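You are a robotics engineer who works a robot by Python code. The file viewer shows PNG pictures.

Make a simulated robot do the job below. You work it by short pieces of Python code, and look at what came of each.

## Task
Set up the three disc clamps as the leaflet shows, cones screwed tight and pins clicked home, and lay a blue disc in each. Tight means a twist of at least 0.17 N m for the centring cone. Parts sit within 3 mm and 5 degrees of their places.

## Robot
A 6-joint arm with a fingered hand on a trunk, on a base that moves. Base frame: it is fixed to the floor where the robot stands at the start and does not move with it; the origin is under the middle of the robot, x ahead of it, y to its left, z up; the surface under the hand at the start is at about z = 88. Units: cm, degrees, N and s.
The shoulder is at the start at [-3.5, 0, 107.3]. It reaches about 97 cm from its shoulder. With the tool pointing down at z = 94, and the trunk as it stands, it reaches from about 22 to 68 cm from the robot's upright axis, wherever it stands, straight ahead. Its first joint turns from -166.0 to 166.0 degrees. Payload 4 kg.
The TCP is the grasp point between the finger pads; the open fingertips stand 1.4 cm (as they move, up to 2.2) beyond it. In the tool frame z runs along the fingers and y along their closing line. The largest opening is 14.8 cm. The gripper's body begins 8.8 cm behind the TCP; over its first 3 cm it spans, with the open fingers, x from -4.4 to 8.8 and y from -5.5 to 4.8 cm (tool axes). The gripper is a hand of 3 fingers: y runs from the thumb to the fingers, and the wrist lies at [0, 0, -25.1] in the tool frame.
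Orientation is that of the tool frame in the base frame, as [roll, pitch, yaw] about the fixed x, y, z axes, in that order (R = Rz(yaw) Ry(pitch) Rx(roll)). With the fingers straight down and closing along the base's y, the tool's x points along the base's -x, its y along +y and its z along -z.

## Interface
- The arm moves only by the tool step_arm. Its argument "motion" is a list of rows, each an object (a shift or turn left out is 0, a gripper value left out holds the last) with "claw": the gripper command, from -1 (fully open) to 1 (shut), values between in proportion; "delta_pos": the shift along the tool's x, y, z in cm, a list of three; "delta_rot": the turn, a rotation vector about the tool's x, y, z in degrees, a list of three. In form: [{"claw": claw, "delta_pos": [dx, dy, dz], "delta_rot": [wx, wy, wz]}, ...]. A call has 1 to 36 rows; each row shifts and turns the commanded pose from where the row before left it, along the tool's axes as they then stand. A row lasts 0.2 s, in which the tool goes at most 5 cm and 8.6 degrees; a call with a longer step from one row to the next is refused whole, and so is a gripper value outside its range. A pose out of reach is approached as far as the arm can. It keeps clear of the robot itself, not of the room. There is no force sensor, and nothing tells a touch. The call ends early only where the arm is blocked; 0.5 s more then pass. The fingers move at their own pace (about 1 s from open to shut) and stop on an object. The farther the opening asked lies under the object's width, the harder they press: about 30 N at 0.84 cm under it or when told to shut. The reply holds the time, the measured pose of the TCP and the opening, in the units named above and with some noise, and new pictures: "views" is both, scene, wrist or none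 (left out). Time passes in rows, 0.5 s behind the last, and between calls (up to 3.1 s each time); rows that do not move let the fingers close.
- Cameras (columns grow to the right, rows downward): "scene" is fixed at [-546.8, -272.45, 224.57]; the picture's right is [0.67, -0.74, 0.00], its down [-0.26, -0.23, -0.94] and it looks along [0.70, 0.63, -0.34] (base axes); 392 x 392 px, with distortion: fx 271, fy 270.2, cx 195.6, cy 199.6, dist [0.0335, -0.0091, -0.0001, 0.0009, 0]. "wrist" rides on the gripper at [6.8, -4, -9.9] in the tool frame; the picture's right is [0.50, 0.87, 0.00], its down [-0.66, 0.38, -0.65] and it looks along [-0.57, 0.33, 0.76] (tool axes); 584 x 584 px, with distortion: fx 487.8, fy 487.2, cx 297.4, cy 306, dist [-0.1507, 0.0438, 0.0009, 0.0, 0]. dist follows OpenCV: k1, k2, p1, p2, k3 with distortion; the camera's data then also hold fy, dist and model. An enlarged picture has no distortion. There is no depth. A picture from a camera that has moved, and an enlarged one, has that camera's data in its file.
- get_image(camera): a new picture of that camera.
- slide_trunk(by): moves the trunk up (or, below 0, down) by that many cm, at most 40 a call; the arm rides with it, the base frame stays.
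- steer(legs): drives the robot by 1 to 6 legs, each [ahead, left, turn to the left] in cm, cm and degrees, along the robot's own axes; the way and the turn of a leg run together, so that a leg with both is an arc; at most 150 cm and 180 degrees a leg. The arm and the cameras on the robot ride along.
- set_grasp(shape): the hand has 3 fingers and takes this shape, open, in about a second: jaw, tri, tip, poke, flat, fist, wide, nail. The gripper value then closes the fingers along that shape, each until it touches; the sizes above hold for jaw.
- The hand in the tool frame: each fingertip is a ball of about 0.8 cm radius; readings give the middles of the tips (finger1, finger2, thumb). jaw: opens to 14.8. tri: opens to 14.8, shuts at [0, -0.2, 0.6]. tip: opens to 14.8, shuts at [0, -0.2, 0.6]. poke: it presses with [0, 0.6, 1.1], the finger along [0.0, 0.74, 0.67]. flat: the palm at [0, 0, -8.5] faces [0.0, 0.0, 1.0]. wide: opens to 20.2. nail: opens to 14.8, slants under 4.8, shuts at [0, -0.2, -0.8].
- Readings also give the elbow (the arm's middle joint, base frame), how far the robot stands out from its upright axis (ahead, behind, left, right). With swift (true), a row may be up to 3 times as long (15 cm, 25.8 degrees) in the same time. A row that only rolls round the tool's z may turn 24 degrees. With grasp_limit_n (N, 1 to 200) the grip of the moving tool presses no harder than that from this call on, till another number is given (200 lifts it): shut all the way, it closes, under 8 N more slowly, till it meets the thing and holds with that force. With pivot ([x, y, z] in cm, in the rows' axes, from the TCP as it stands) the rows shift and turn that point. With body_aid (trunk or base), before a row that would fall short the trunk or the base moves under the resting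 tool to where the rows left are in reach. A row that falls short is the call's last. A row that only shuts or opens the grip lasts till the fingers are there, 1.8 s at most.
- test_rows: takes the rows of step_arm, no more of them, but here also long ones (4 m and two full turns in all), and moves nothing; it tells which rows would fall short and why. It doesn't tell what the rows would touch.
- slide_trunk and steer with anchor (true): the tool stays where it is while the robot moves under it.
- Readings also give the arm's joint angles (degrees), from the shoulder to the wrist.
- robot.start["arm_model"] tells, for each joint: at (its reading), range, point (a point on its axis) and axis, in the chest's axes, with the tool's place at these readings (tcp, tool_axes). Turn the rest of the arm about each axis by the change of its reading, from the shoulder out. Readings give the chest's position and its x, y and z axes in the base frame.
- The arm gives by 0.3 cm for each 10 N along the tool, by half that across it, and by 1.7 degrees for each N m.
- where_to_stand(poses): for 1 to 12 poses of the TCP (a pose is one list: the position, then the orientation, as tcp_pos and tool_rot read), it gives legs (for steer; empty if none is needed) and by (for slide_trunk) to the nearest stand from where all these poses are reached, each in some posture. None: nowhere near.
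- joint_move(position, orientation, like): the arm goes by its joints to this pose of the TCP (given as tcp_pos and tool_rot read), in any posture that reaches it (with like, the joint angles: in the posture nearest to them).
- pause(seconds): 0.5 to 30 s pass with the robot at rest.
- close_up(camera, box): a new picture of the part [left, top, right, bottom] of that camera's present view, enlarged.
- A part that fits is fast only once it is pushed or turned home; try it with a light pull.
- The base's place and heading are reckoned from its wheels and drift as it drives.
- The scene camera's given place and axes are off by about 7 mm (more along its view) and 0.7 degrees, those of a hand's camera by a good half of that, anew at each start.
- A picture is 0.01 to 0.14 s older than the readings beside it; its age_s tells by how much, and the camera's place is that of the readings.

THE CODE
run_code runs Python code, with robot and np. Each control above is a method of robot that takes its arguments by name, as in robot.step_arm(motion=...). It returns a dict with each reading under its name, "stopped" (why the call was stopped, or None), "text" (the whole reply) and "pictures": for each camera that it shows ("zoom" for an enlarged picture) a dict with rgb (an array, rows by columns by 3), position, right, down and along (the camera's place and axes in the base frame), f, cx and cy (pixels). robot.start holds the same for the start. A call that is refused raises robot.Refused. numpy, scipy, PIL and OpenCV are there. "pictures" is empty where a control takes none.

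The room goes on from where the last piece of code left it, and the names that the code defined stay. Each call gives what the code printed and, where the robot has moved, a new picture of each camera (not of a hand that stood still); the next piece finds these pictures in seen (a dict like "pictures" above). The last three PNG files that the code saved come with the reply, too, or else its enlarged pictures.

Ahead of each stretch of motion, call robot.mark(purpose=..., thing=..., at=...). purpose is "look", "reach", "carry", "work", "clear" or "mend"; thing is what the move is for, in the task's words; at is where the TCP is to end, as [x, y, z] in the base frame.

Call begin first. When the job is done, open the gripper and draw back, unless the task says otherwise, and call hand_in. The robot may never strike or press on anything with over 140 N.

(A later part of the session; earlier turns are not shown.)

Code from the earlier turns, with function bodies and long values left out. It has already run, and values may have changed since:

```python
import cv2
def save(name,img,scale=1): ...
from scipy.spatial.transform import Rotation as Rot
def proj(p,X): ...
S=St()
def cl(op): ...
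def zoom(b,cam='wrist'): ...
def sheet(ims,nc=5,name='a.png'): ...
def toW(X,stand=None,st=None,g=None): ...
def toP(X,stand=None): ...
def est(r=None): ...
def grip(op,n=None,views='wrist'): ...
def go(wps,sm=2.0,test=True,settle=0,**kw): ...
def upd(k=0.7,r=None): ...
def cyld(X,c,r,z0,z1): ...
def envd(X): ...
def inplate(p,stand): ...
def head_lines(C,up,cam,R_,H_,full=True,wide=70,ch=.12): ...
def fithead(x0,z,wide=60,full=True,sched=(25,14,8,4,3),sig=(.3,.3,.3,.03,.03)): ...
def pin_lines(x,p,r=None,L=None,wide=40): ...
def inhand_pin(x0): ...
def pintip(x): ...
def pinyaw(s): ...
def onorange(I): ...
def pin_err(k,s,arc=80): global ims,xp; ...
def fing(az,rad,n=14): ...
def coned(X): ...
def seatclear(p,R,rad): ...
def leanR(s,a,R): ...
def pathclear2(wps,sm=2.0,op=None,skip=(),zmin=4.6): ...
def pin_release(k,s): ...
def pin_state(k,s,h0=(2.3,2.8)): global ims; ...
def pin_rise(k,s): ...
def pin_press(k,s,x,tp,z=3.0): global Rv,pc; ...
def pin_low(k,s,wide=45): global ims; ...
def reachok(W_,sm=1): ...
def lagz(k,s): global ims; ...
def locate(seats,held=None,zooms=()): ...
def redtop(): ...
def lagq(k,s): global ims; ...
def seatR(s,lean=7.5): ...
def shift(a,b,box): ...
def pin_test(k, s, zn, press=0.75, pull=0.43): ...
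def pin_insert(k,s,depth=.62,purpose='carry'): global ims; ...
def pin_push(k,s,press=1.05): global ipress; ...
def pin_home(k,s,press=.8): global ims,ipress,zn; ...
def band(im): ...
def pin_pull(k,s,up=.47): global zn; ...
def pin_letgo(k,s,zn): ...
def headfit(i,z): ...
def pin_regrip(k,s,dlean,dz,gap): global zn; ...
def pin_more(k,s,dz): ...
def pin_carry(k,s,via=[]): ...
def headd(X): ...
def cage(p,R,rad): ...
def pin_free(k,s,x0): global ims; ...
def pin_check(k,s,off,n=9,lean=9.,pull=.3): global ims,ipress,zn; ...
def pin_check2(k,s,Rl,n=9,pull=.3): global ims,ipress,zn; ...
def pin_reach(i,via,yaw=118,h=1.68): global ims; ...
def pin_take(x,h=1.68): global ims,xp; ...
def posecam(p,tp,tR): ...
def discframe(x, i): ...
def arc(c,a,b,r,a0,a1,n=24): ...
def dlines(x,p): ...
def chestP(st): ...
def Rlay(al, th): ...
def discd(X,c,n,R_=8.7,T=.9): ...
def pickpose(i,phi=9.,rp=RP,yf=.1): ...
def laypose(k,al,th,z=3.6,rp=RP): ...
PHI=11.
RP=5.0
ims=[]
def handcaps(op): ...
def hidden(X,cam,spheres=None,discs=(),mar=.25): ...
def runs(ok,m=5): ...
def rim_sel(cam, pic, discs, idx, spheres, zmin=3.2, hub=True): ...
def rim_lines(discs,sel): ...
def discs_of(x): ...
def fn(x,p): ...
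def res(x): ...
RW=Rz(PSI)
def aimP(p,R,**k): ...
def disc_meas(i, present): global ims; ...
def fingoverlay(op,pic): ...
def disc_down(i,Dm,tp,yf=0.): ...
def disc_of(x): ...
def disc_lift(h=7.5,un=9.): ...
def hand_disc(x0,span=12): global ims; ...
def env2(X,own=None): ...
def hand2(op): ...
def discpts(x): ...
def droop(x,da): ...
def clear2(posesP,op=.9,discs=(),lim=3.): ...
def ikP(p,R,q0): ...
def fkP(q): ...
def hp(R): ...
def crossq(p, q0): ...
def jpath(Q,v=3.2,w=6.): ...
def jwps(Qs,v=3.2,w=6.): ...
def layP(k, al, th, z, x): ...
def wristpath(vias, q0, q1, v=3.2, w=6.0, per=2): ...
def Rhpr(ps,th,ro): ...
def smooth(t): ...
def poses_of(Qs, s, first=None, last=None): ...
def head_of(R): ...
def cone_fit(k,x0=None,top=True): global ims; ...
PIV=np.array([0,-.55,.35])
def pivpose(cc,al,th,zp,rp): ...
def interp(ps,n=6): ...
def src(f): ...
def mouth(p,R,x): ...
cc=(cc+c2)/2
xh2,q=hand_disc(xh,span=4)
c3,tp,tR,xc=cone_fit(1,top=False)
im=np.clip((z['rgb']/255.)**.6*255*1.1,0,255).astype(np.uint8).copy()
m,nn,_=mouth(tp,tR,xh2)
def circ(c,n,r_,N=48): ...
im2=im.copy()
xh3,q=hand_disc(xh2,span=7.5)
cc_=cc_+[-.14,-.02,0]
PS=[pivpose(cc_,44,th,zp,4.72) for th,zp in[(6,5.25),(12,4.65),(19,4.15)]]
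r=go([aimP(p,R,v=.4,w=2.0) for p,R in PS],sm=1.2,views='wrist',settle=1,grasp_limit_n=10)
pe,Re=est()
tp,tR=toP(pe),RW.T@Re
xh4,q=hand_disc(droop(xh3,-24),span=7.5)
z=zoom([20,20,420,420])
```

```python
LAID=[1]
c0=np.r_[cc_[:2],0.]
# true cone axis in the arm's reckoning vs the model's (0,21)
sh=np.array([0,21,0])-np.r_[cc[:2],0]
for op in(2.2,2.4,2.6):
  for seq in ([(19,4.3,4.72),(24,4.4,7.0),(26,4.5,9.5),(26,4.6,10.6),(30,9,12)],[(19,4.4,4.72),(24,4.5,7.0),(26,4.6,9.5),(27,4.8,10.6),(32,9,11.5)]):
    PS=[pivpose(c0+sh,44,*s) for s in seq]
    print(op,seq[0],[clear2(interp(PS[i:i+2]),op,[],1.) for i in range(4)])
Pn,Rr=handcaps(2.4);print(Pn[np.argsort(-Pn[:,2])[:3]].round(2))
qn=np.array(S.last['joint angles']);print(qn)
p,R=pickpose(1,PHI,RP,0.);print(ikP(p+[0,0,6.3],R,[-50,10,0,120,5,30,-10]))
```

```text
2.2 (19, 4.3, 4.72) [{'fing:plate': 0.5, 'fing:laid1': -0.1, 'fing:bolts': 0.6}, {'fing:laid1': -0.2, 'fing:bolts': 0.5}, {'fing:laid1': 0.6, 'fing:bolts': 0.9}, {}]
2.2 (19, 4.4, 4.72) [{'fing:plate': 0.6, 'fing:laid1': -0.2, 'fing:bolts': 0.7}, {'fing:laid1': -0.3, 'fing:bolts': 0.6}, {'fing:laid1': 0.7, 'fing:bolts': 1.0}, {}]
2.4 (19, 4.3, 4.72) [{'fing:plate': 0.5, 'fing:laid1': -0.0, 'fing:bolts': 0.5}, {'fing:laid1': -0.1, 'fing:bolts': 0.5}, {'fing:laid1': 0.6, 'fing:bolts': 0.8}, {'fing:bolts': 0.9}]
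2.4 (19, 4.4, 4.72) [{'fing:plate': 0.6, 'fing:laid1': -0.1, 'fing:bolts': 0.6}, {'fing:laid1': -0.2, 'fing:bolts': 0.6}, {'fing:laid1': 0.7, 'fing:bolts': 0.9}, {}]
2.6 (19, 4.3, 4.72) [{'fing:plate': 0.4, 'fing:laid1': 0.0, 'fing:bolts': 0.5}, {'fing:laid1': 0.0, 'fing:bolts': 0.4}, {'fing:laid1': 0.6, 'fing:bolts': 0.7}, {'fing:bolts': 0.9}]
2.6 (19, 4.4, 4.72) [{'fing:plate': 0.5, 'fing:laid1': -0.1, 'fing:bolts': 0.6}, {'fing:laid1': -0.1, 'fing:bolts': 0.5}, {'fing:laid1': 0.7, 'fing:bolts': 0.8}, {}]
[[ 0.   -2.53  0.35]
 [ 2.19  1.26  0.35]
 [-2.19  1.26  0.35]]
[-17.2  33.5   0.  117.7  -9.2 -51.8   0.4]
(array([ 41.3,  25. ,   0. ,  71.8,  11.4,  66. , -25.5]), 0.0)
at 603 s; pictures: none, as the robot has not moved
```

```python
def mincl(p,R,op):
    Pn,Rr=handcaps(op);X=p+Pn@R.T
    d_=cyld(X,[0,21.],8.7,3.6,4.5)-Rr;e=envd(X);pl=e['plate']-Rr;bo=np.min([cyld(X,[a,b],.8,0,.7) for a in(-9.6,9.6) for b in(-28.5,-10.5,10.5,28.5)],0)-Rr
    up=X[:,2]>4.05
    return d_[up].min(),d_[~up].min(),pl.min(),bo.min()
for op in(2.3,2.6):
  for rp in(4.72,5.5,6.5,7.5,8.5,9.5,10.5):
    best=max(((min(mincl(*pivpose(np.array([0,21.,0]),44,th,zp,rp),op)),th,zp) for th in np.arange(15,31,1.) for zp in np.arange(3.8,4.7,.05)))
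    print(op,rp,np.round(best,2),np.round(mincl(*pivpose(np.array([0,21.,0]),44,best[1],best[2],rp),op),2))
```

```text
2.3 4.72 [ 0.24 19.    4.1 ] [0.24 0.27 0.31 1.37]
2.3 5.5 [ 0.24 19.    4.1 ] [0.24 0.27 0.31 0.88]
2.3 6.5 [ 0.24 19.    4.1 ] [0.24 0.27 0.31 0.29]
2.3 7.5 [ 0.17 25.    4.1 ] [0.17 0.19 0.93 0.26]
2.3 8.5 [ 0.25 26.    4.2 ] [0.26 0.25 1.13 0.44]
2.3 9.5 [ 0.74 28.    4.7 ] [0.74 0.76 1.85 1.2 ]
2.3 10.5 [ 1.12 27.    4.7 ] [1.12 1.69 1.8  1.14]
2.6 4.72 [ 0.35 20.    4.15] [0.35 0.35 0.37 1.42]
2.6 5.5 [ 0.35 20.    4.15] [0.35 0.35 0.37 0.93]
2.6 6.5 [ 0.32 22.    4.15] [0.33 0.32 0.58 0.37]
2.6 7.5 [ 0.26 26.    4.15] [0.27 0.26 1.   0.32]
2.6 8.5 [ 0.36 27.    4.25] [0.36 0.36 1.21 0.51]
2.6 9.5 [ 0.83 27.    4.7 ] [0.83 0.85 1.66 1.01]
2.6 10.5 [ 1.12 29.    4.7 ] [1.12 1.85 1.83 1.14]
at 603 s; pictures: none, as the robot has not moved
```

```python
c0=np.r_[cc_[:2]+[-.04,-.02],0.]
pe_,_=pivpose(c0,44,30,8,11.5)
robot.mark(purpose='clear',thing='blue disc',at=toW(pe_).tolist())
p,R=pivpose(c0,44,20,4.17,4.72)
r=go([aimP(p,R,v=.4,w=2,op=2.6)],sm=1.,views='wrist',settle=2)
pe,Re=est();print('give',(pe-S.p-S.Ep).round(2),r['fingertips'],(toP(pe)+RW.T@Re@PIV).round(2))
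z=zoom([20,20,420,420]);save('w.png',z['rgb'],1.5)
```

```text
t 604.4 tcp [42.65, 20.21, 93.05] [110.1, -0.1, 114.9] err [-0.25  0.05  0.04] [0.25 0.51 0.15] open 2.85 j [-17.3, 32.6, 0.0, 117.4, -9.1, -49.0, 0.5]  
give [-0.    0.    0.06] [[1.76, 1.15, 0.64], [-1.77, 1.1, 0.59], [0.04, -2.12, 0.51]] [-3.49 17.54  4.23]
at 604 s; pictures: scene, wrist, w.png
```

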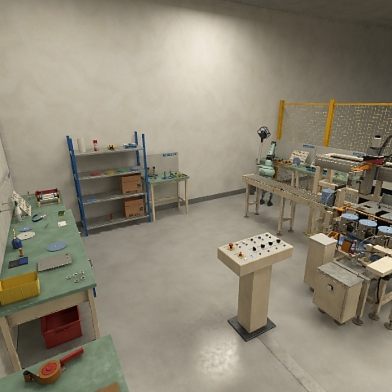

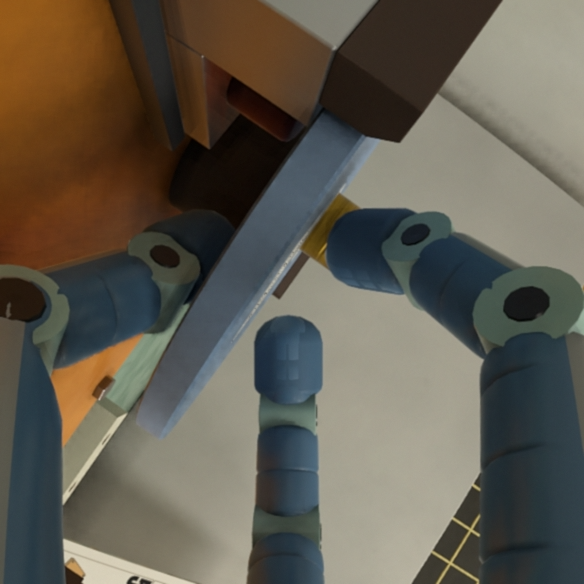

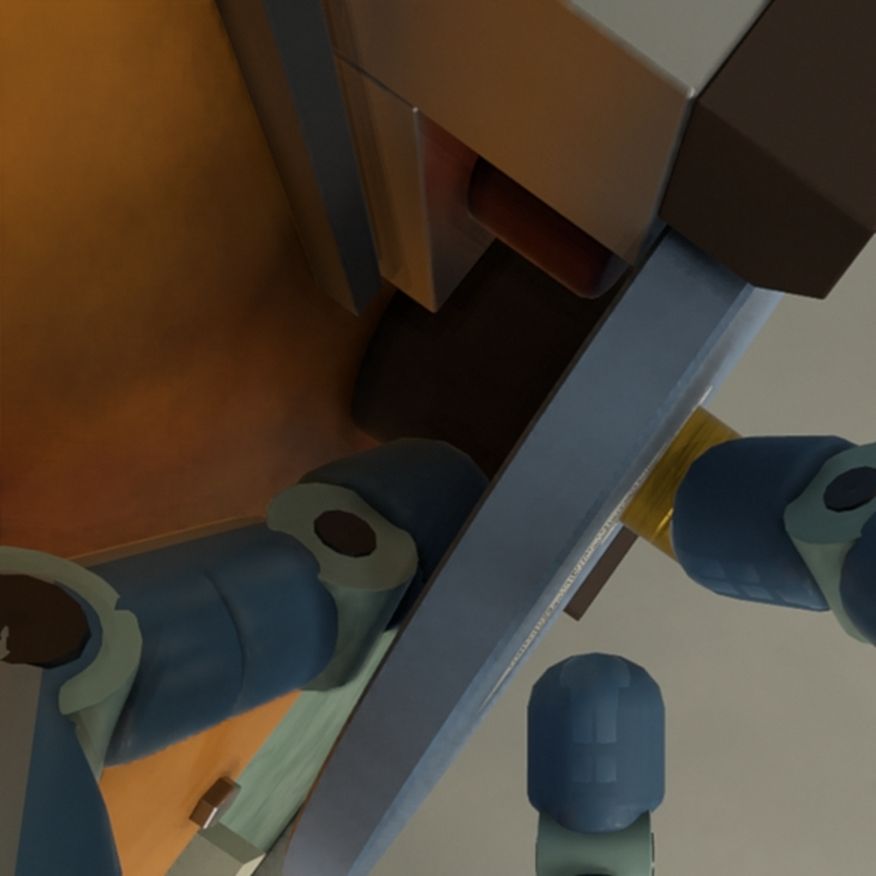

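```python
r=robot.get_image(camera='wrist');print(r['text'][:900])
Pn,Rr=handcaps(2.6);print(Pn[np.argsort(-Pn[:,2])[:3]].round(2))
save('w.png',r['pictures']['wrist']['rgb'],1)
```

```text
taken
[[ 0.   -2.62  0.35]
 [ 2.27  1.31  0.35]
 [-2.27  1.31  0.35]]
at 604 s; pictures: w.png
```

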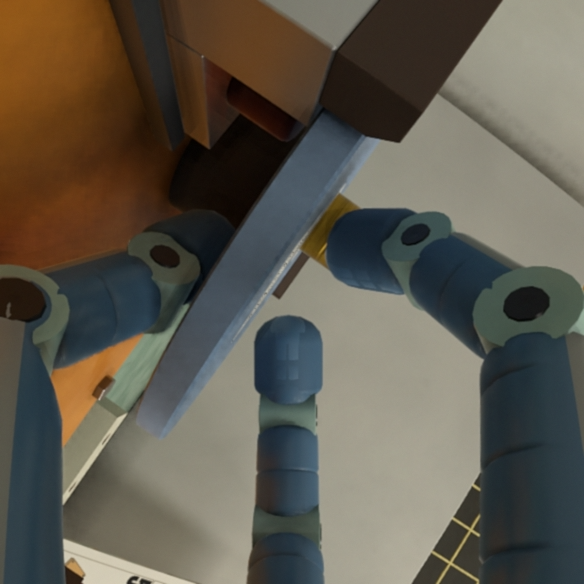

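```python
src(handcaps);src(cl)
for op in(0,.9,1.6,2.,2.6,2.85):
    Pn,Rr=handcaps(op);print(op,Pn[np.argsort(-Pn[:,2])[:3]].round(2).tolist())
print(S.last['text'])
```

```text
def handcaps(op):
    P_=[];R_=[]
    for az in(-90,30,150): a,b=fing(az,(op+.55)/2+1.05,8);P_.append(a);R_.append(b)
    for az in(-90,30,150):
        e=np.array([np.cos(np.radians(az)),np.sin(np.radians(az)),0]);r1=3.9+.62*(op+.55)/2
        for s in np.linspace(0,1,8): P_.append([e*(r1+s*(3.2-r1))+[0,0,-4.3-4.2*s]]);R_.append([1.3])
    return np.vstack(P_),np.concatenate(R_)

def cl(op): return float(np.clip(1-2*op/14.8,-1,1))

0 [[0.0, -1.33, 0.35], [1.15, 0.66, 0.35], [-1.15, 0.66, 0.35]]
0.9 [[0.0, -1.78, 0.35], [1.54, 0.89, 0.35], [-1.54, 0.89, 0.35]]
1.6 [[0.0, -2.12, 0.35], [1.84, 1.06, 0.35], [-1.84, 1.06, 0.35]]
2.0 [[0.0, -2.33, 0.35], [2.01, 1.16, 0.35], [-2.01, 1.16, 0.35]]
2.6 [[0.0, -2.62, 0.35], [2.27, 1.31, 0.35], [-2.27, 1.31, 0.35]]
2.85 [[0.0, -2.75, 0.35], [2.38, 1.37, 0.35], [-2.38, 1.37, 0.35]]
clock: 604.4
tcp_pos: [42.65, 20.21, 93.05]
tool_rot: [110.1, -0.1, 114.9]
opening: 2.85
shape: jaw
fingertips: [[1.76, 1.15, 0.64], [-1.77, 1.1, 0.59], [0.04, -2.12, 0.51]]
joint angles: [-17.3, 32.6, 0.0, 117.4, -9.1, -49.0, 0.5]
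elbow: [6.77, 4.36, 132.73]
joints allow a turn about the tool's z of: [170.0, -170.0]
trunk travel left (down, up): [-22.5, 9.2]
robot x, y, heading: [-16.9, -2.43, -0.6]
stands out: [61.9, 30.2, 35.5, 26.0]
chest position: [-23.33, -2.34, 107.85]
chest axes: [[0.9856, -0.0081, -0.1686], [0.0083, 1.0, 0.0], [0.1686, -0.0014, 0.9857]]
at 604 s; pictures: none, as the robot has not moved
```

```python
def out_and_back(c0,i,qn,mid,al=44):
    seq=[(21,4.03,5.1),(22.5,4.03,6.0),(26,4.06,7.5),(27,4.13,8.5),(28,4.6,10.3)]
    PS=[pivpose(c0,al,*s) for s in seq];pe_,Re_=pivpose(c0,al,31,7.5,11.)
    q0,_=ikP(pe_,Re_,qn);ph,Rh=pickpose(i,PHI,RP,0.);ph=ph+[0,0,6.3];q1,_=ikP(ph,Rh,[41,25,0,72,11,66,-25])
    Qs,s=wristpath([(pe_,31,0)]+[(np.array(m[:3],float),m[3],0) for m in mid]+[(ph,90-PHI,0)],q0,q1,v=4.,w=7.)
    PR=poses_of(Qs,s,last=0);return PS,PR,Qs,s,(ph,Rh)
PS,PR,Qs,s,(ph,Rh)=out_and_back(c0,1,qn,[(-7.5,4,13.5,43),(-1.5,-20,19.5,66)])
print(len(PR),s[-1]);q_=Qs[0]
for (p,R),si in list(zip(PR,s))[::2]+[(PR[-1],s[-1])]:
    q_,e=ikP(p,R,q_);print(round(si,1),p.round(1),q_.round(0),round(e,2),np.linalg.norm(p-25.1*R[:,2]-[-55.5,-23,19.5]).round(1))
print(clear2(PR,2.75,[],3.))
```

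```text
32 15.128409159862773
0.0 [-8.  13.2  8.2] [-17.  19.   0. 126. -11. -33.   2.] 0.0 38.4
1.0 [-7.9  9.9 10.4] [-16.  12.   0. 127.  -7. -23.   1.] 0.0 37.9
2.0 [-7.7  6.5 12.4] [-14.   7.   0. 127.  -3. -13.  -0.] 0.0 38.1
2.9 [-7.4  3.  13.9] [-11.   3.   0. 126.  -1.  -5.  -2.] 0.0 38.6
3.9 [-6.8 -0.5 15.2] [ -8.   1.   0. 124.   0.   4.  -2.] 0.0 39.6
4.9 [-6.  -4.2 16.5] [ -4.  -1.   0. 121.   1.  12.  -2.] 0.0 41.1
5.9 [-4.9 -7.9 17.6] [  0.  -1.   0. 118.   0.  20.   0.] 0.0 43.0
6.8 [ -3.8 -11.6  18.5] [  4.  -1.   0. 114.  -1.  26.   4.] 0.0 45.1
7.8 [ -2.7 -15.3  19.2] [  9.   1.   0. 110.  -1.  33.   4.] 0.0 47.2
8.8 [ -1.7 -19.1  19.5] [ 13.   3.   0. 106.   1.  38.   3.] 0.0 49.1
9.8 [ -0.9 -22.9  19.5] [ 18.   5.   0. 102.   4.  42.  -2.] 0.0 50.8
10.7 [ -0.  -26.6  19.5] [23.  8.  0. 98.  7. 46. -7.] 0.0 52.8
11.7 [  0.8 -30.4  19.5] [ 28.  11.   0.  93.   9.  51. -13.] 0.0 54.9
12.7 [  1.6 -34.3  19.4] [ 32.  14.   0.  88.  10.  55. -17.] 0.0 57.1
13.7 [  2.3 -38.1  19.4] [ 36.  18.   0.  82.  11.  59. -21.] 0.0 59.4
14.6 [  3.1 -42.   19.3] [ 40.  23.   0.  75.  11.  64. -24.] 0.0 61.8
15.1 [  3.4 -43.9  19.2] [ 41.  25.   0.  72.  12.  66. -26.] 0.0 63.0
{'fing:laid1': 2.7, 'fing:racked1': 1.7, 'fing:racked2': 2.3}
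at 604 s; pictures: none, as the robot has not moved
```

```python
W_=[aimP(p,R,v=v_,w=w_) for (p,R),v_,w_ in zip(PS,(.5,.9,1.,1.2,1.6),(2,3,3.5,4,4))]+[aimP(*PR[0],v=2.2,w=4)]
r=go(W_,sm=1.0,views='wrist')
z=zoom([20,20,420,420]);save('w.png',z['rgb'],1.5)
pe,Re=est();print('give',(pe-S.p-S.Ep).round(2))
```

```text
t 606.4 tcp [37.03, 17.74, 96.57] [121.0, 0.3, 114.9] err [-0.28  0.17  0.22] [-0.07  0.25  0.16] open 2.72 j [-17.2, 18.4, 0.0, 125.9, -10.5, -32.5, 1.9]  
give [-0.04  0.04  0.19]
at 606 s; pictures: scene, wrist, w.png
```

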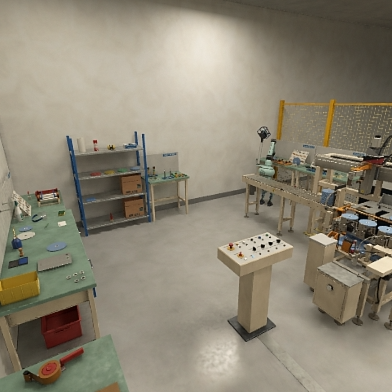

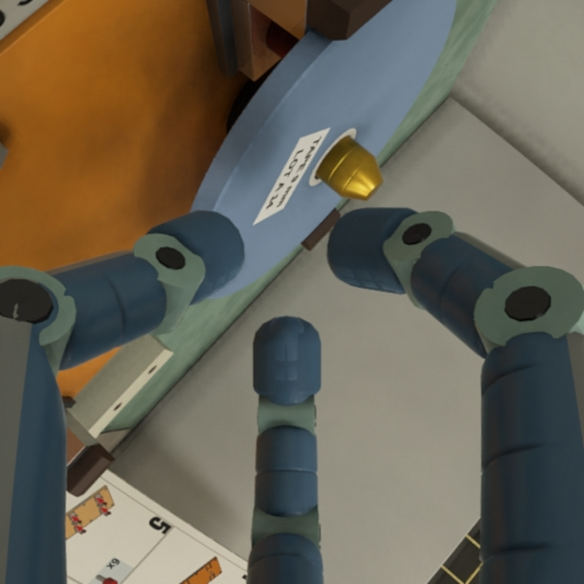

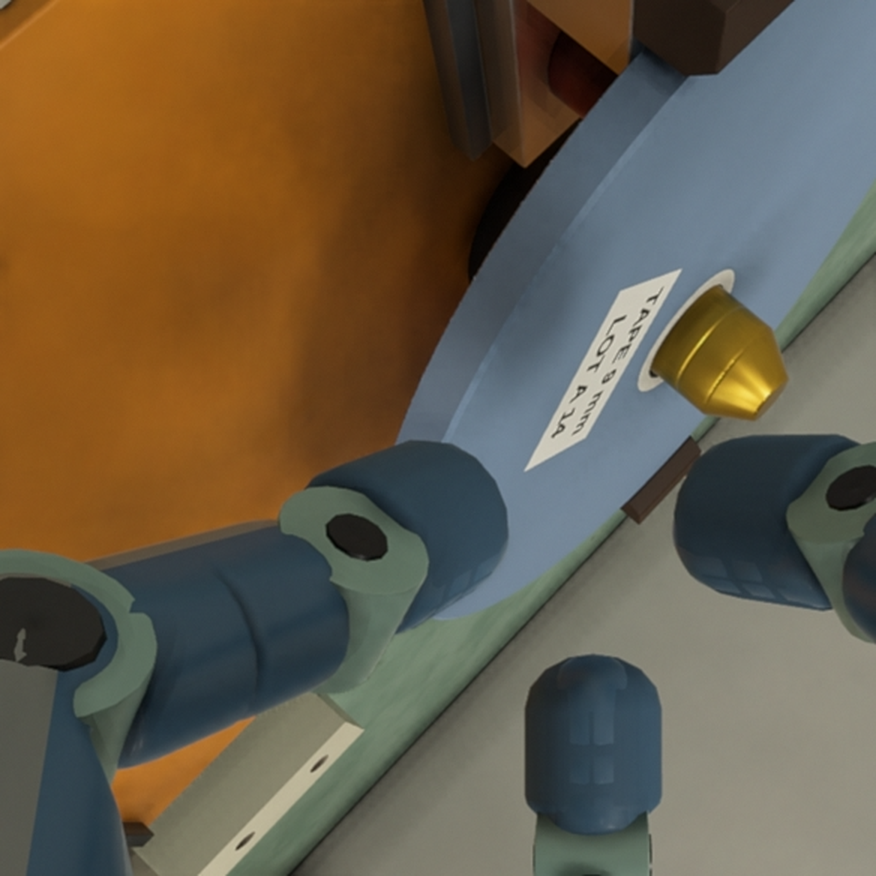

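```python
p,R=pickpose(1,PHI,RP,0.)
robot.mark(purpose='reach',thing='blue disc',at=toW(p).tolist())
r=go([aimP(p,R,v=4.,w=7.) for p,R in PR[1:]],sm=2,views='wrist',settle=2)
upd(.9)
Dm,tp,tR,q=disc_meas(1,[1,2])
print([d_[0].round(2) for d_ in Dm])
sheet(ims) if False else None
save('w.png',np.hstack(ims),1)
```

```text
t 610.6 tcp [29.61, -40.05, 107.32] [168.9, -0.2, 70.9] err [ 0.17  0.07 -0.12] [0.36 0.22 0.15] open 2.72 j [41.3, 25.4, 0.0, 71.1, 11.7, 66.1, -25.5]  
 est [ 29.55 -40.07 107.42] [168.83, -0.2, 70.91] resid [ 0.31 -0.07 -0.01] [ 0.13 -0.22  0.02]
discs dv,dz,yaw,du [-0.09  0.06 -0.02  0.05  0.08] 0.97 tcp [  3.75 -43.89  19.23]
[array([  3.1 , -44.02,   7.67]), array([  6.72, -44.02,   7.67])]
at 611 s; pictures: scene, wrist, w.png
```

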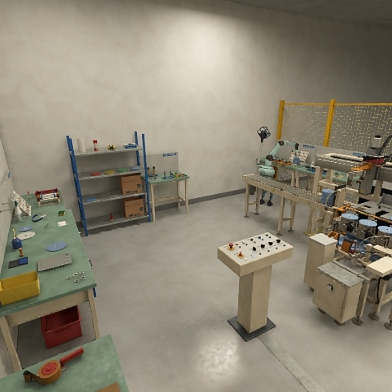

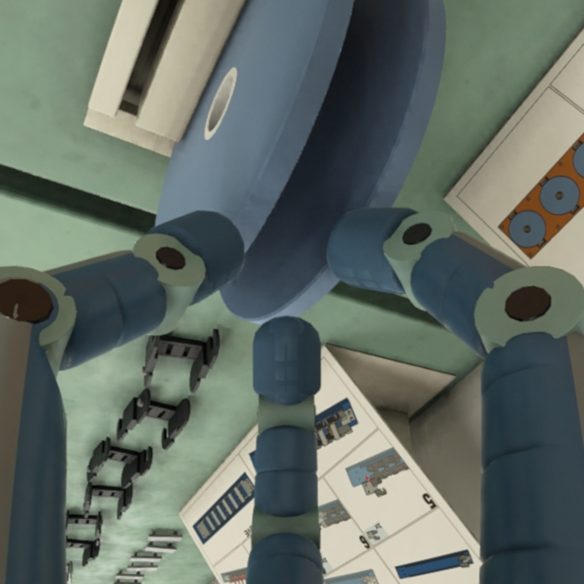

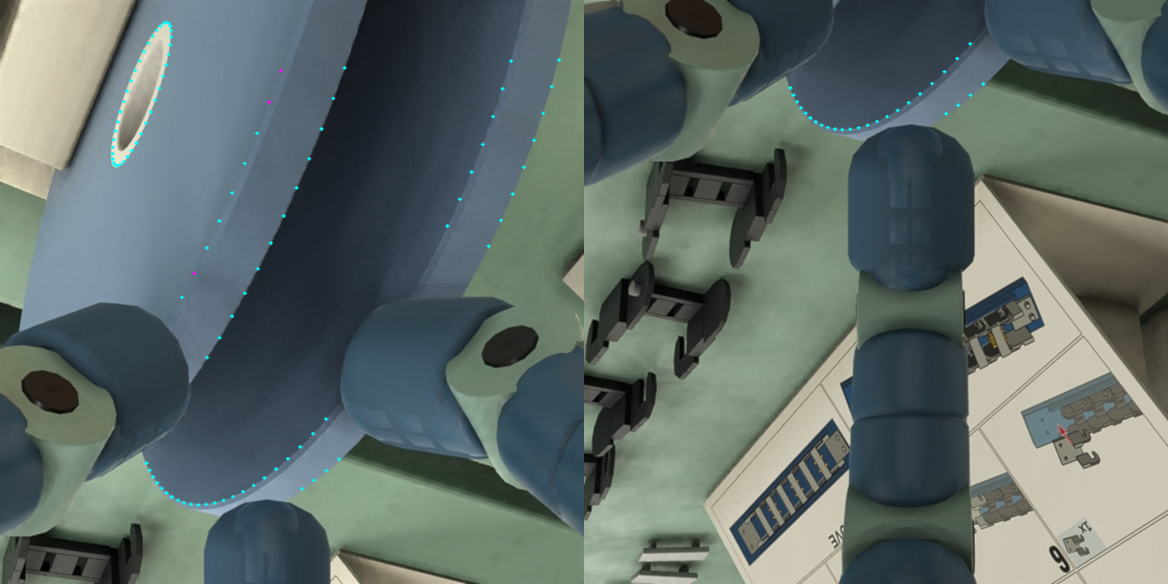

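```python
disc_down(1,Dm,tp)
save('w.png',zoom([100,100,480,480])['rgb'],1)
```

```text
move [-0.27 -0.13 -6.22]
t 612.4 tcp [29.18, -40.13, 101.06] [168.9, -0.2, 70.9] err [ 0.03  0.03 -0.17] [0.36 0.22 0.15] open 2.72 j [40.9, 27.1, 0.0, 78.8, 12.6, 56.9, -27.3]  
give [-0.11 -0.05 -0.1 ] [[1.79, 1.15, 0.56], [-1.77, 1.1, 0.59], [0.05, -2.06, 0.65]]
at 612 s; pictures: scene, wrist, w.png
```

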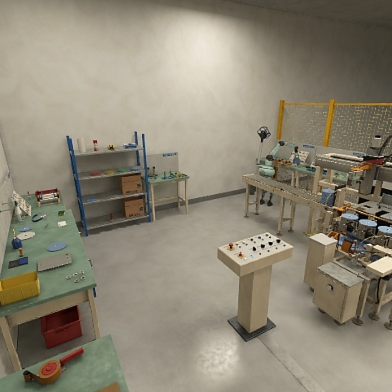

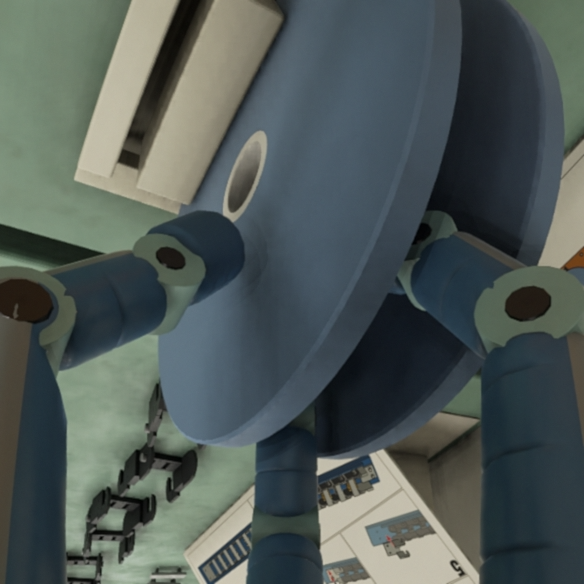

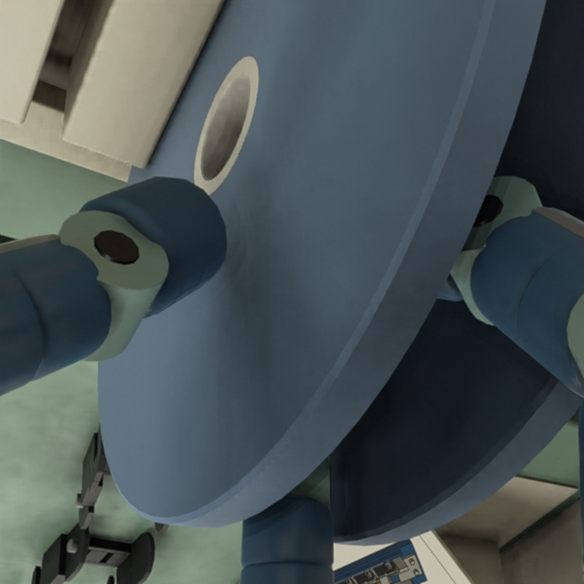

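```python
r=grip(None,7);r=grip(None,22)
pe,Re=est();print('give',(pe-S.p-S.Ep).round(2))
xh,q=hand_disc(droop(np.array([0,-.7,5.25,2,0.]),9),span=6)
save('w.png',np.hstack(ims),1)
```

```text
t 613.5 tcp [29.01, -40.16, 101.11] [168.9, -0.2, 70.9] err [-0.14 -0.   -0.12] [0.36 0.22 0.15] open 0.96 j [40.9, 27.1, 0.0, 78.7, 12.6, 56.9, -27.2]  
 tips [[0.99, 0.6, 0.75], [-0.88, 0.57, 0.78], [-0.06, -1.74, 0.65]]
t 614.8 tcp [29.01, -40.16, 101.11] [169.0, -0.2, 70.9] err [-0.14 -0.   -0.12] [0.39 0.31 0.15] open 0.8 j [40.9, 27.1, 0.0, 78.6, 12.5, 57.1, -27.2]  
 tips [[0.53, 0.53, 0.52], [-0.53, 0.43, 0.49], [0.0, -1.51, 0.57]]
give [-0.16 -0.05 -0.  ]
disc in hand [ 0.05 -1.35  5.16  9.78  0.07] 0.82 [0.64, 0.81, 0.82]
at 615 s; pictures: scene, wrist, w.png
```

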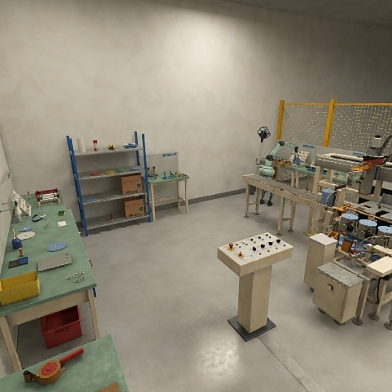

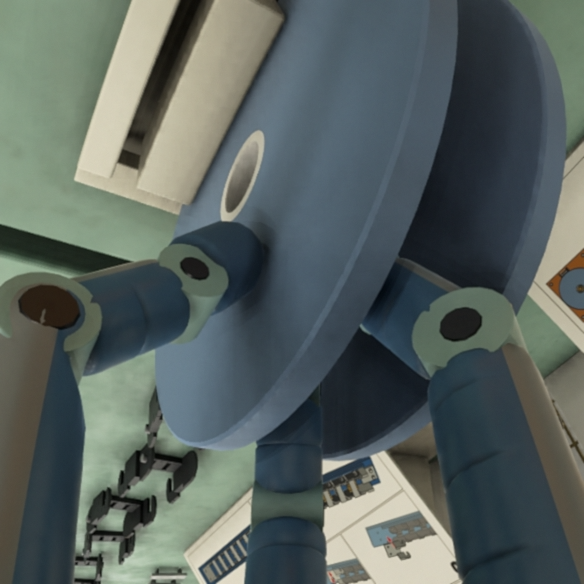

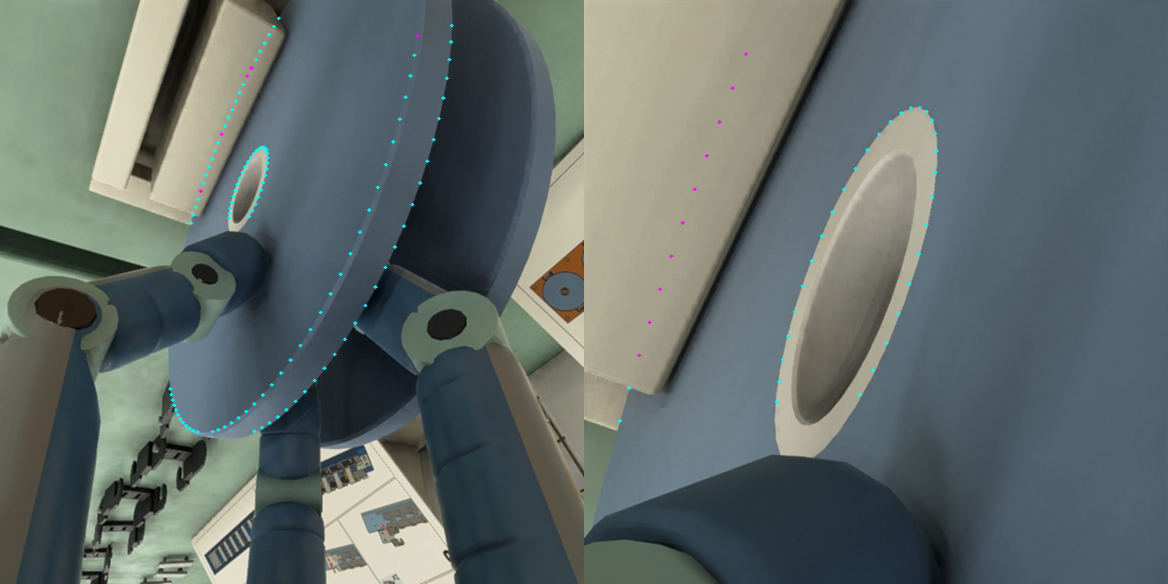

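```python
RACKED=[2]
r=disc_lift()
xh,q=hand_disc([0,-.7,5.25,2,0])
save('w.png',np.hstack(ims),1)
```

```text
[177.57668549   0.08676048  70.76180411]
t 617.4 tcp [29.34, -40.17, 108.42] [177.8, 0.1, 71.0] err [ 0.13  0.01 -0.24] [0.06 0.22 0.24] open 0.83 j [40.2, 31.8, 0.0, 57.0, 7.0, 81.7, -21.9]  
give [-0.   -0.08 -0.04] [[0.48, 0.49, 0.5], [-0.53, 0.43, 0.49], [0.0, -1.51, 0.57]]
disc in hand [ 0.03 -0.76  5.23  2.62  0.03] 0.94 [0.94, 0.94, 0.93]
at 617 s; pictures: scene, wrist, w.png
```

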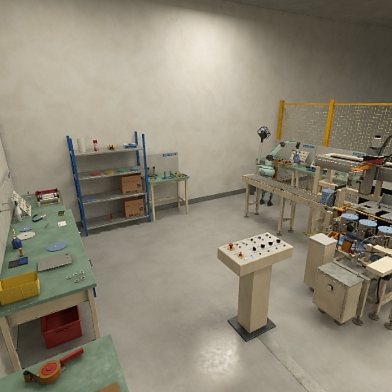

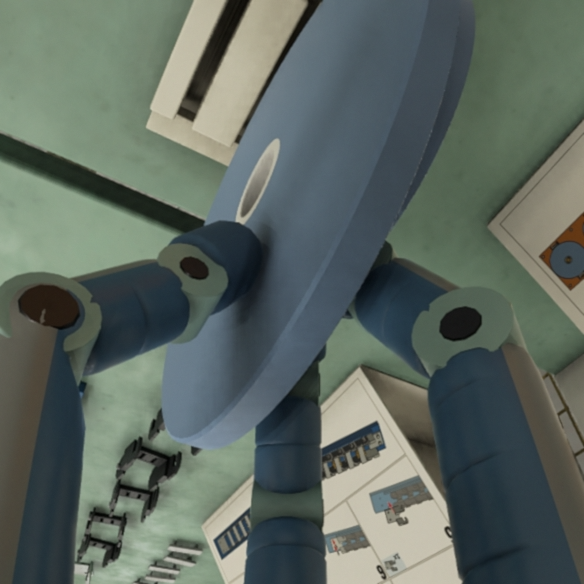

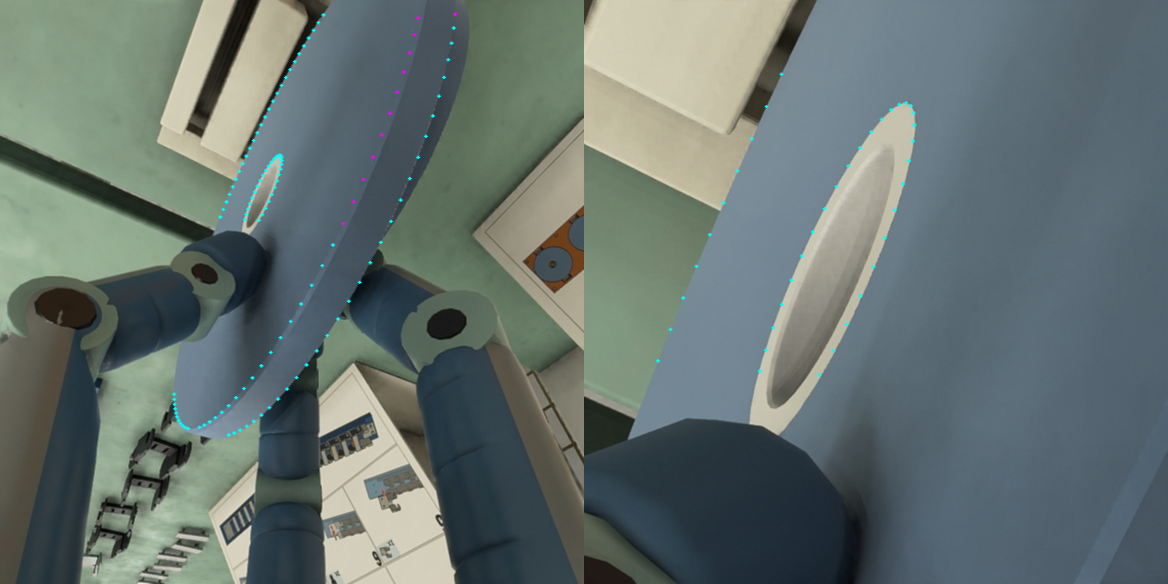

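```python
def carry_plan(k,al,mid,xe,qg,z=8.6,v=3.2,w=6.):
    qn=np.array(S.last['joint angles']);tp,tR=toP(S.p+S.Ep),RW.T@Rot.from_rotvec(S.Er).as_matrix()@S.R
    th0=np.degrees(np.arctan2(-tR[2,2],tR[2,1]))
    pe_,Re_=layP(k,al,-7,z,xe);q1,e=ikP(pe_,Re_,qg);print('end',pe_.round(1),q1.round(0),e,'th0',round(th0,1))
    Qs,s=wristpath([(tp,th0,0)]+[(np.array(m[:3],float),m[3],0) for m in mid]+[(pe_,-7,0)],qn,q1,v=v,w=w)
    PR=poses_of(Qs,s,first=0);q_=qn
    for j,((p,R),si) in enumerate(zip(PR,s)):
        q_,e=ikP(p,R,q_)
        if j%2==0 or j==len(s)-1: print(round(si,1),p.round(1),round(np.degrees(np.arctan2(R[0,0],-R[1,0]))%360-180),q_.round(0),round(e,2),np.linalg.norm(p-25.1*R[:,2]-[-55.5,-23,19.5]).round(1))
    print(np.abs(PR[-1][0]-pe_).max(),np.abs(PR[-1][1]-Re_).max())
    print(clear2(PR,.9,[xh,xe],3.));return PR
xe=np.array([0,-1.32,4.95,9.,-.4])
PR=carry_plan(2,44,[(1,-34,23,76),(-3,-17,21.5,42),(-3.8,-6,15.5,10)],xe,[-5,40,0,120,-37,-90,0])
```

```text
end [-3.6 -3.5  9.8] [ 12.  39.   0. 132. -37. -98.   2.] 0.0 th0 88.0
0.0 [  3.5 -44.   20.5] 0 [ 40.  32.   0.  57.   7.  82. -22.] 0.0 67.1
1.0 [  2.8 -41.1  21.5] 0 [ 38.  26.   0.  65.   8.  76. -20.] 0.0 64.8
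2.0 [  2.  -38.1  22.4] 0 [ 36.  20.   0.  73.   8.  71. -19.] 0.0 62.4
2.9 [  1.3 -35.2  23. ] -1 [ 33.  15.   0.  81.   9.  64. -16.] 0.0 59.8
3.9 [  0.5 -32.2  23. ] -3 [ 30.  10.   0.  89.   8.  56. -10.] 0.0 56.7
4.9 [ -0.3 -29.1  22.9] -5 [26.  5.  0. 97.  6. 48. -4.] 0.0 53.2
5.9 [ -1.1 -26.   22.6] -5 [ 22.   0.   0. 105.   3.  38.   1.] 0.0 49.6
6.9 [ -1.9 -22.9  22.3] -2 [ 18.  -4.   0. 113.   1.  27.   3.] 0.0 45.9
7.8 [ -2.5 -20.   22. ] 2 [ 14.  -6.   0. 119.   1.  17.   3.] 0.0 42.5
8.8 [ -3.  -17.4  21.6] 6 [ 11.  -8.   0. 125.   0.   6.   2.] 0.0 39.5
9.8 [ -3.2 -15.   21. ] 9 [  8.  -8.   0. 130.  -1.  -5.   2.] 0.0 36.9
10.8 [ -3.4 -12.7  20.2] 13 [  6.  -6.   0. 134.  -3. -17.   4.] 0.0 34.5
11.8 [ -3.6 -10.4  19.1] 17 [  5.  -3.   0. 138.  -7. -30.   5.] 0.0 32.5
12.7 [-3.7 -8.4 17.8] 22 [  5.   2.   0. 140. -11. -43.   6.] 0.0 31.1
13.7 [-3.8 -6.8 16.4] 27 [  6.   9.   0. 141. -16. -57.   7.] 0.0 30.5
14.7 [-3.8 -5.6 14.9] 32 [  8.  16.   0. 141. -22. -71.   6.] 0.0 30.8
15.7 [-3.8 -4.6 13. ] 37 [  9.  25.   0. 139. -27. -83.   4.] 0.0 32.3
16.7 [-3.7 -3.8 10.9] 42 [ 11.  34.   0. 134. -34. -94.   3.] 0.0 34.7
17.2 [-3.6 -3.5  9.8] 44 [ 12.  39.   0. 132. -37. -98.   2.] 0.0 36.3
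1.7531531781855847e-09 0.00010241354596896013
{'disc:racked2': 2.7, 'disc:cone2': 2.3, 'fing:cone2': 2.8}
at 617 s; pictures: none, as the robot has not moved
```

```python
pf,_=pivpose(np.array([0,0,0.]),44,19,4.15,4.72)
robot.mark(purpose='carry',thing='blue disc',at=toW(pf).tolist())
r=go([aimP(p,R,v=3.2,w=6.) for p,R in PR[1:]],sm=2,views='wrist',settle=2)
upd(.9)
xh,q=hand_disc(xe,span=6)
c2,tp,tR,xc=cone_fit(2)
print('cone',c2.round(2),'mouth',[np.round(a,2) for a in mouth(tp,tR,xh)])
save('w.png',np.hstack([ims[0],zoom([20,20,320,320])['rgb']]),1)
```

```text
t 622.5 tcp [35.52, 0.38, 97.81] [83.0, 0.0, 115.1] err [-0.19 -0.06 -0.16] [0.23 0.32 0.36] open 0.84 j [12.0, 38.7, 0.0, 131.9, -37.2, -98.4, 1.6]  
 est [35.51  0.43 97.88] [82.94, -0.03, 115.13] resid [-0.27 -0.07 -0.06] [ 0.05 -0.04  0.24]
disc in hand [ 0.06 -1.35  5.11  9.79  0.03] 0.77 [0.77, 0.77, 0.76]
cone [-0.05 -0.19 -0.2   7.    0.59  5.99] 0.84 [([-0.05, -0.19, -0.2], 0.84), ([-0.66, -0.23, 0.04], 0.63), ([-0.27, -0.26, -0.06], 0.55), ([-0.98, -0.39, 0.06], 0.68)]
cone [-0.05 -0.19 -0.2 ] mouth [array([-0.18,  0.01,  8.54]), array([0.03, 0.03, 1.  ]), np.float64(2.73)]
at 623 s; pictures: scene, wrist, w.png
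```

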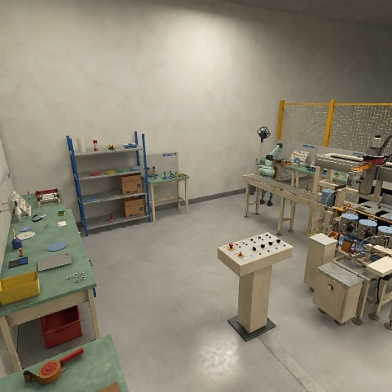

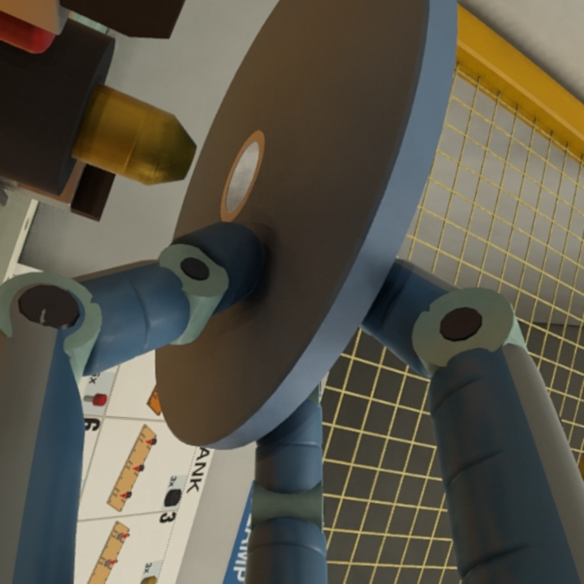

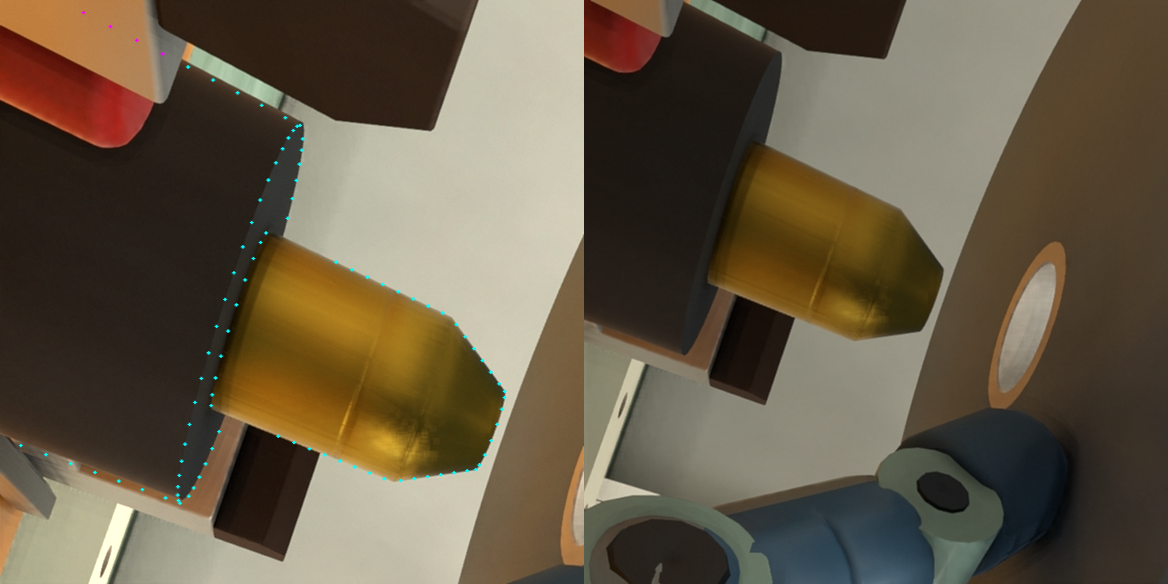

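```python
def centre_for(c2,xh,al,bias=(-.11,-.02)):
    rp=float(np.linalg.norm((xh[:3]-PIV)[1:]));p,R=pivpose(np.zeros(3),al,-7,7,rp);m,_,_=mouth(p,R,xh)
    return np.r_[c2[:2]+bias-m[:2],0.],rp
c0,rp=centre_for(c2,xh,44);print(c0,rp)
PS=[pivpose(c0,44,th,zp,rp) for th,zp in[(-7,7.9),(-7,6.7),(-3.5,6.15)]]
for p,R in PS: print(p.round(2),[np.round(a,2) for a in mouth(p,R,xh)],clear2([(p,R)],.9,[xh],1.))
r=go([aimP(p,R,v=v_,w=1.5) for (p,R),v_ in zip(PS,(.7,.5,.35))],sm=1.2,views='wrist',settle=1)
pe,Re=est();print('give',(pe-S.p-S.Ep).round(2))
xh2,q=hand_disc(xh,span=6);tp,tR=toP(pe),RW.T@Re
print('mouth',[np.round(a,2) for a in mouth(tp,tR,xh2)])
z=zoom([190,120,300,230]);save('w.png',np.hstack([np.clip((z['rgb']/255.)**.6*255*1.1,0,255).astype(np.uint8),zoom([20,20,320,320])['rgb']]),1)
```

```text
[-0.09833271 -0.24128109  0.        ] 4.827466459369789
[-3.87 -3.88  8.4 ] [array([-0.16, -0.21,  7.24]), array([0.04, 0.03, 1.  ]), np.float64(2.79)] {}
[-3.87 -3.88  7.2 ] [array([-0.16, -0.21,  6.04]), array([0.04, 0.03, 1.  ]), np.float64(2.79)] {'body:bolts': 0.6, 'disc:seat2+1': 1.0, 'disc:cone2': 0.7}
[-3.85 -3.86  6.68] [array([-0.2 , -0.25,  5.2 ]), array([0.08, 0.08, 0.99]), np.float64(6.29)] {'fing:plate': 0.8, 'fing:bolts': 0.9, 'body:bolts': 0.6, 'disc:seat2+1': 0.4, 'disc:seat2-1': 0.9, 'disc:cone2': 0.6}
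t 624.4 tcp [35.45, 0.37, 94.95] [86.3, 0.2, 114.7] err [-0.19  0.12  0.01] [0.15 0.05 0.01] open 0.84 j [12.0, 41.2, 0.0, 131.3, -37.0, -96.5, 0.1]  
give [0.03 0.14 0.11]
disc in hand [ 0.01 -1.32  5.09  9.95  0.37] 0.67 [0.67, 0.52, 0.55]
mouth [array([-0.18, -0.17,  5.35]), array([0.08, 0.07, 0.99]), np.float64(6.27)]
at 624 s; pictures: scene, wrist, w.png
```

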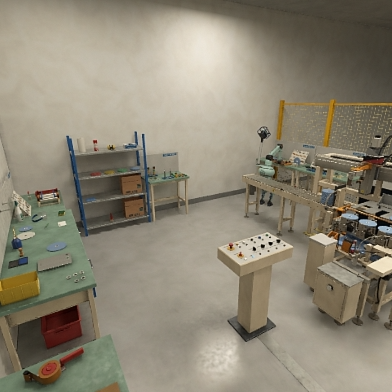

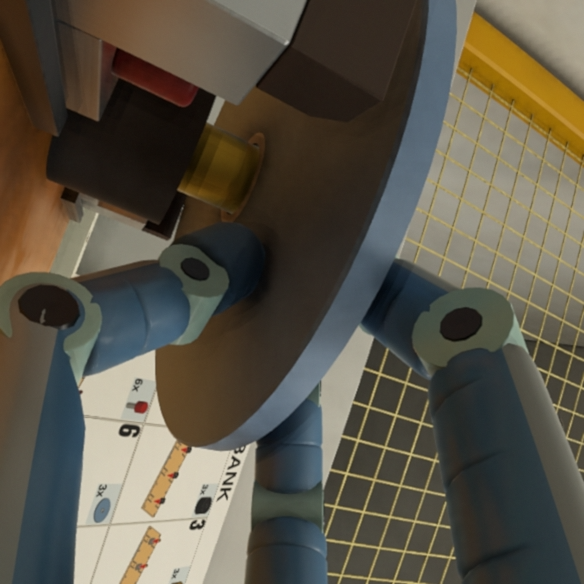

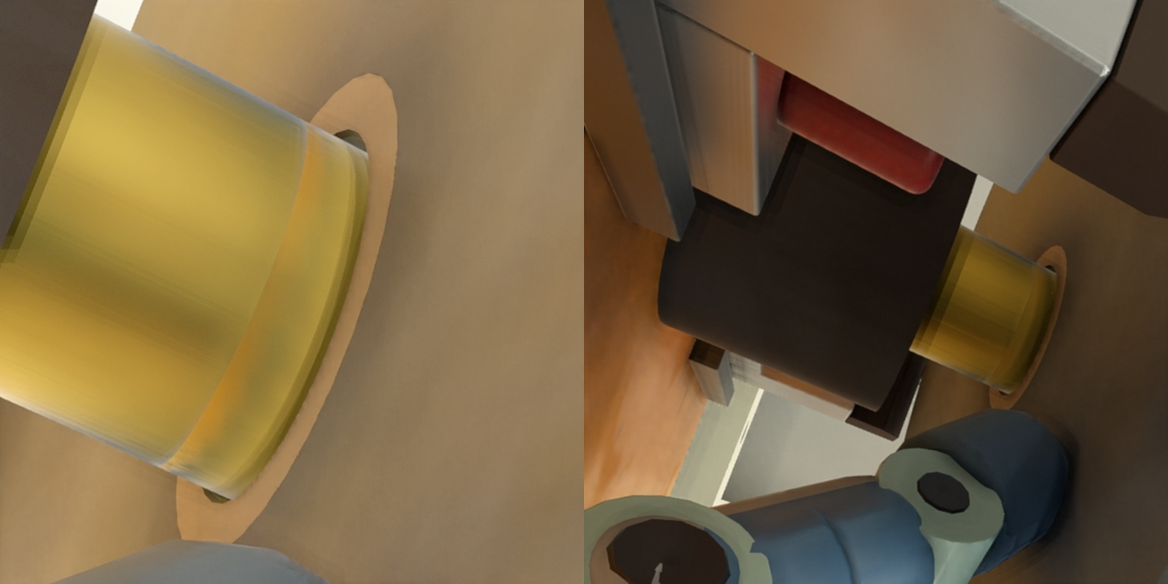

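```python
PS=[pivpose(c0,44,th,zp,rp) for th,zp in[(1,5.65),(6,5.1),(12,4.55),(19,4.1)]]
for p,R in PS: print(p.round(2),clear2([(p,R)],.9,[],1.))
r=go([aimP(p,R,v=.4,w=2.0) for p,R in PS],sm=1.2,views='wrist',settle=1,grasp_limit_n=10)
pe,Re=est();print('give',(pe-S.p-S.Ep).round(2),r['fingertips'])
tp,tR=toP(pe),RW.T@Re
xh4,q=hand_disc(droop(xh2,-18.5-xh2[3]),span=4.5)
print('mouth',[np.round(a,2) for a in mouth(tp,tR,xh4)],(tp+tR@PIV).round(2))
z=zoom([20,20,420,420]);save('w.png',z['rgb'],1.5)
```

```text
[-3.82 -3.83  6.21] {'fing:plate': 0.6, 'fing:bolts': 1.0}
[-3.78 -3.8   5.68] {'fing:plate': 0.5}
[-3.73 -3.75  5.16] {'fing:plate': 0.5}
[-3.68 -3.7   4.73] {'fing:plate': 0.7}
t 627.3 tcp [35.69, 0.27, 93.22] [108.8, -0.1, 114.7] err [-0.16 -0.07  0.22] [0.42 0.17 0.01] open 0.67 j [11.1, 27.8, 0.0, 133.2, -38.8, -64.8, 7.9]  
give [-0.04  0.02  0.32] [[0.56, 0.37, 0.49], [-0.53, 0.43, 0.49], [-0.04, -1.76, 0.7]]
disc in hand [  0.08   0.74   5.07 -17.99  -0.45] 0.92 [0.92, 0.75, 0.47]
mouth [array([-0.14, -0.15,  3.67]), array([0.01, 0.01, 1.  ]), np.float64(0.91)] [-3.61 -3.59  4.42]
at 627 s; pictures: scene, wrist, w.png
```

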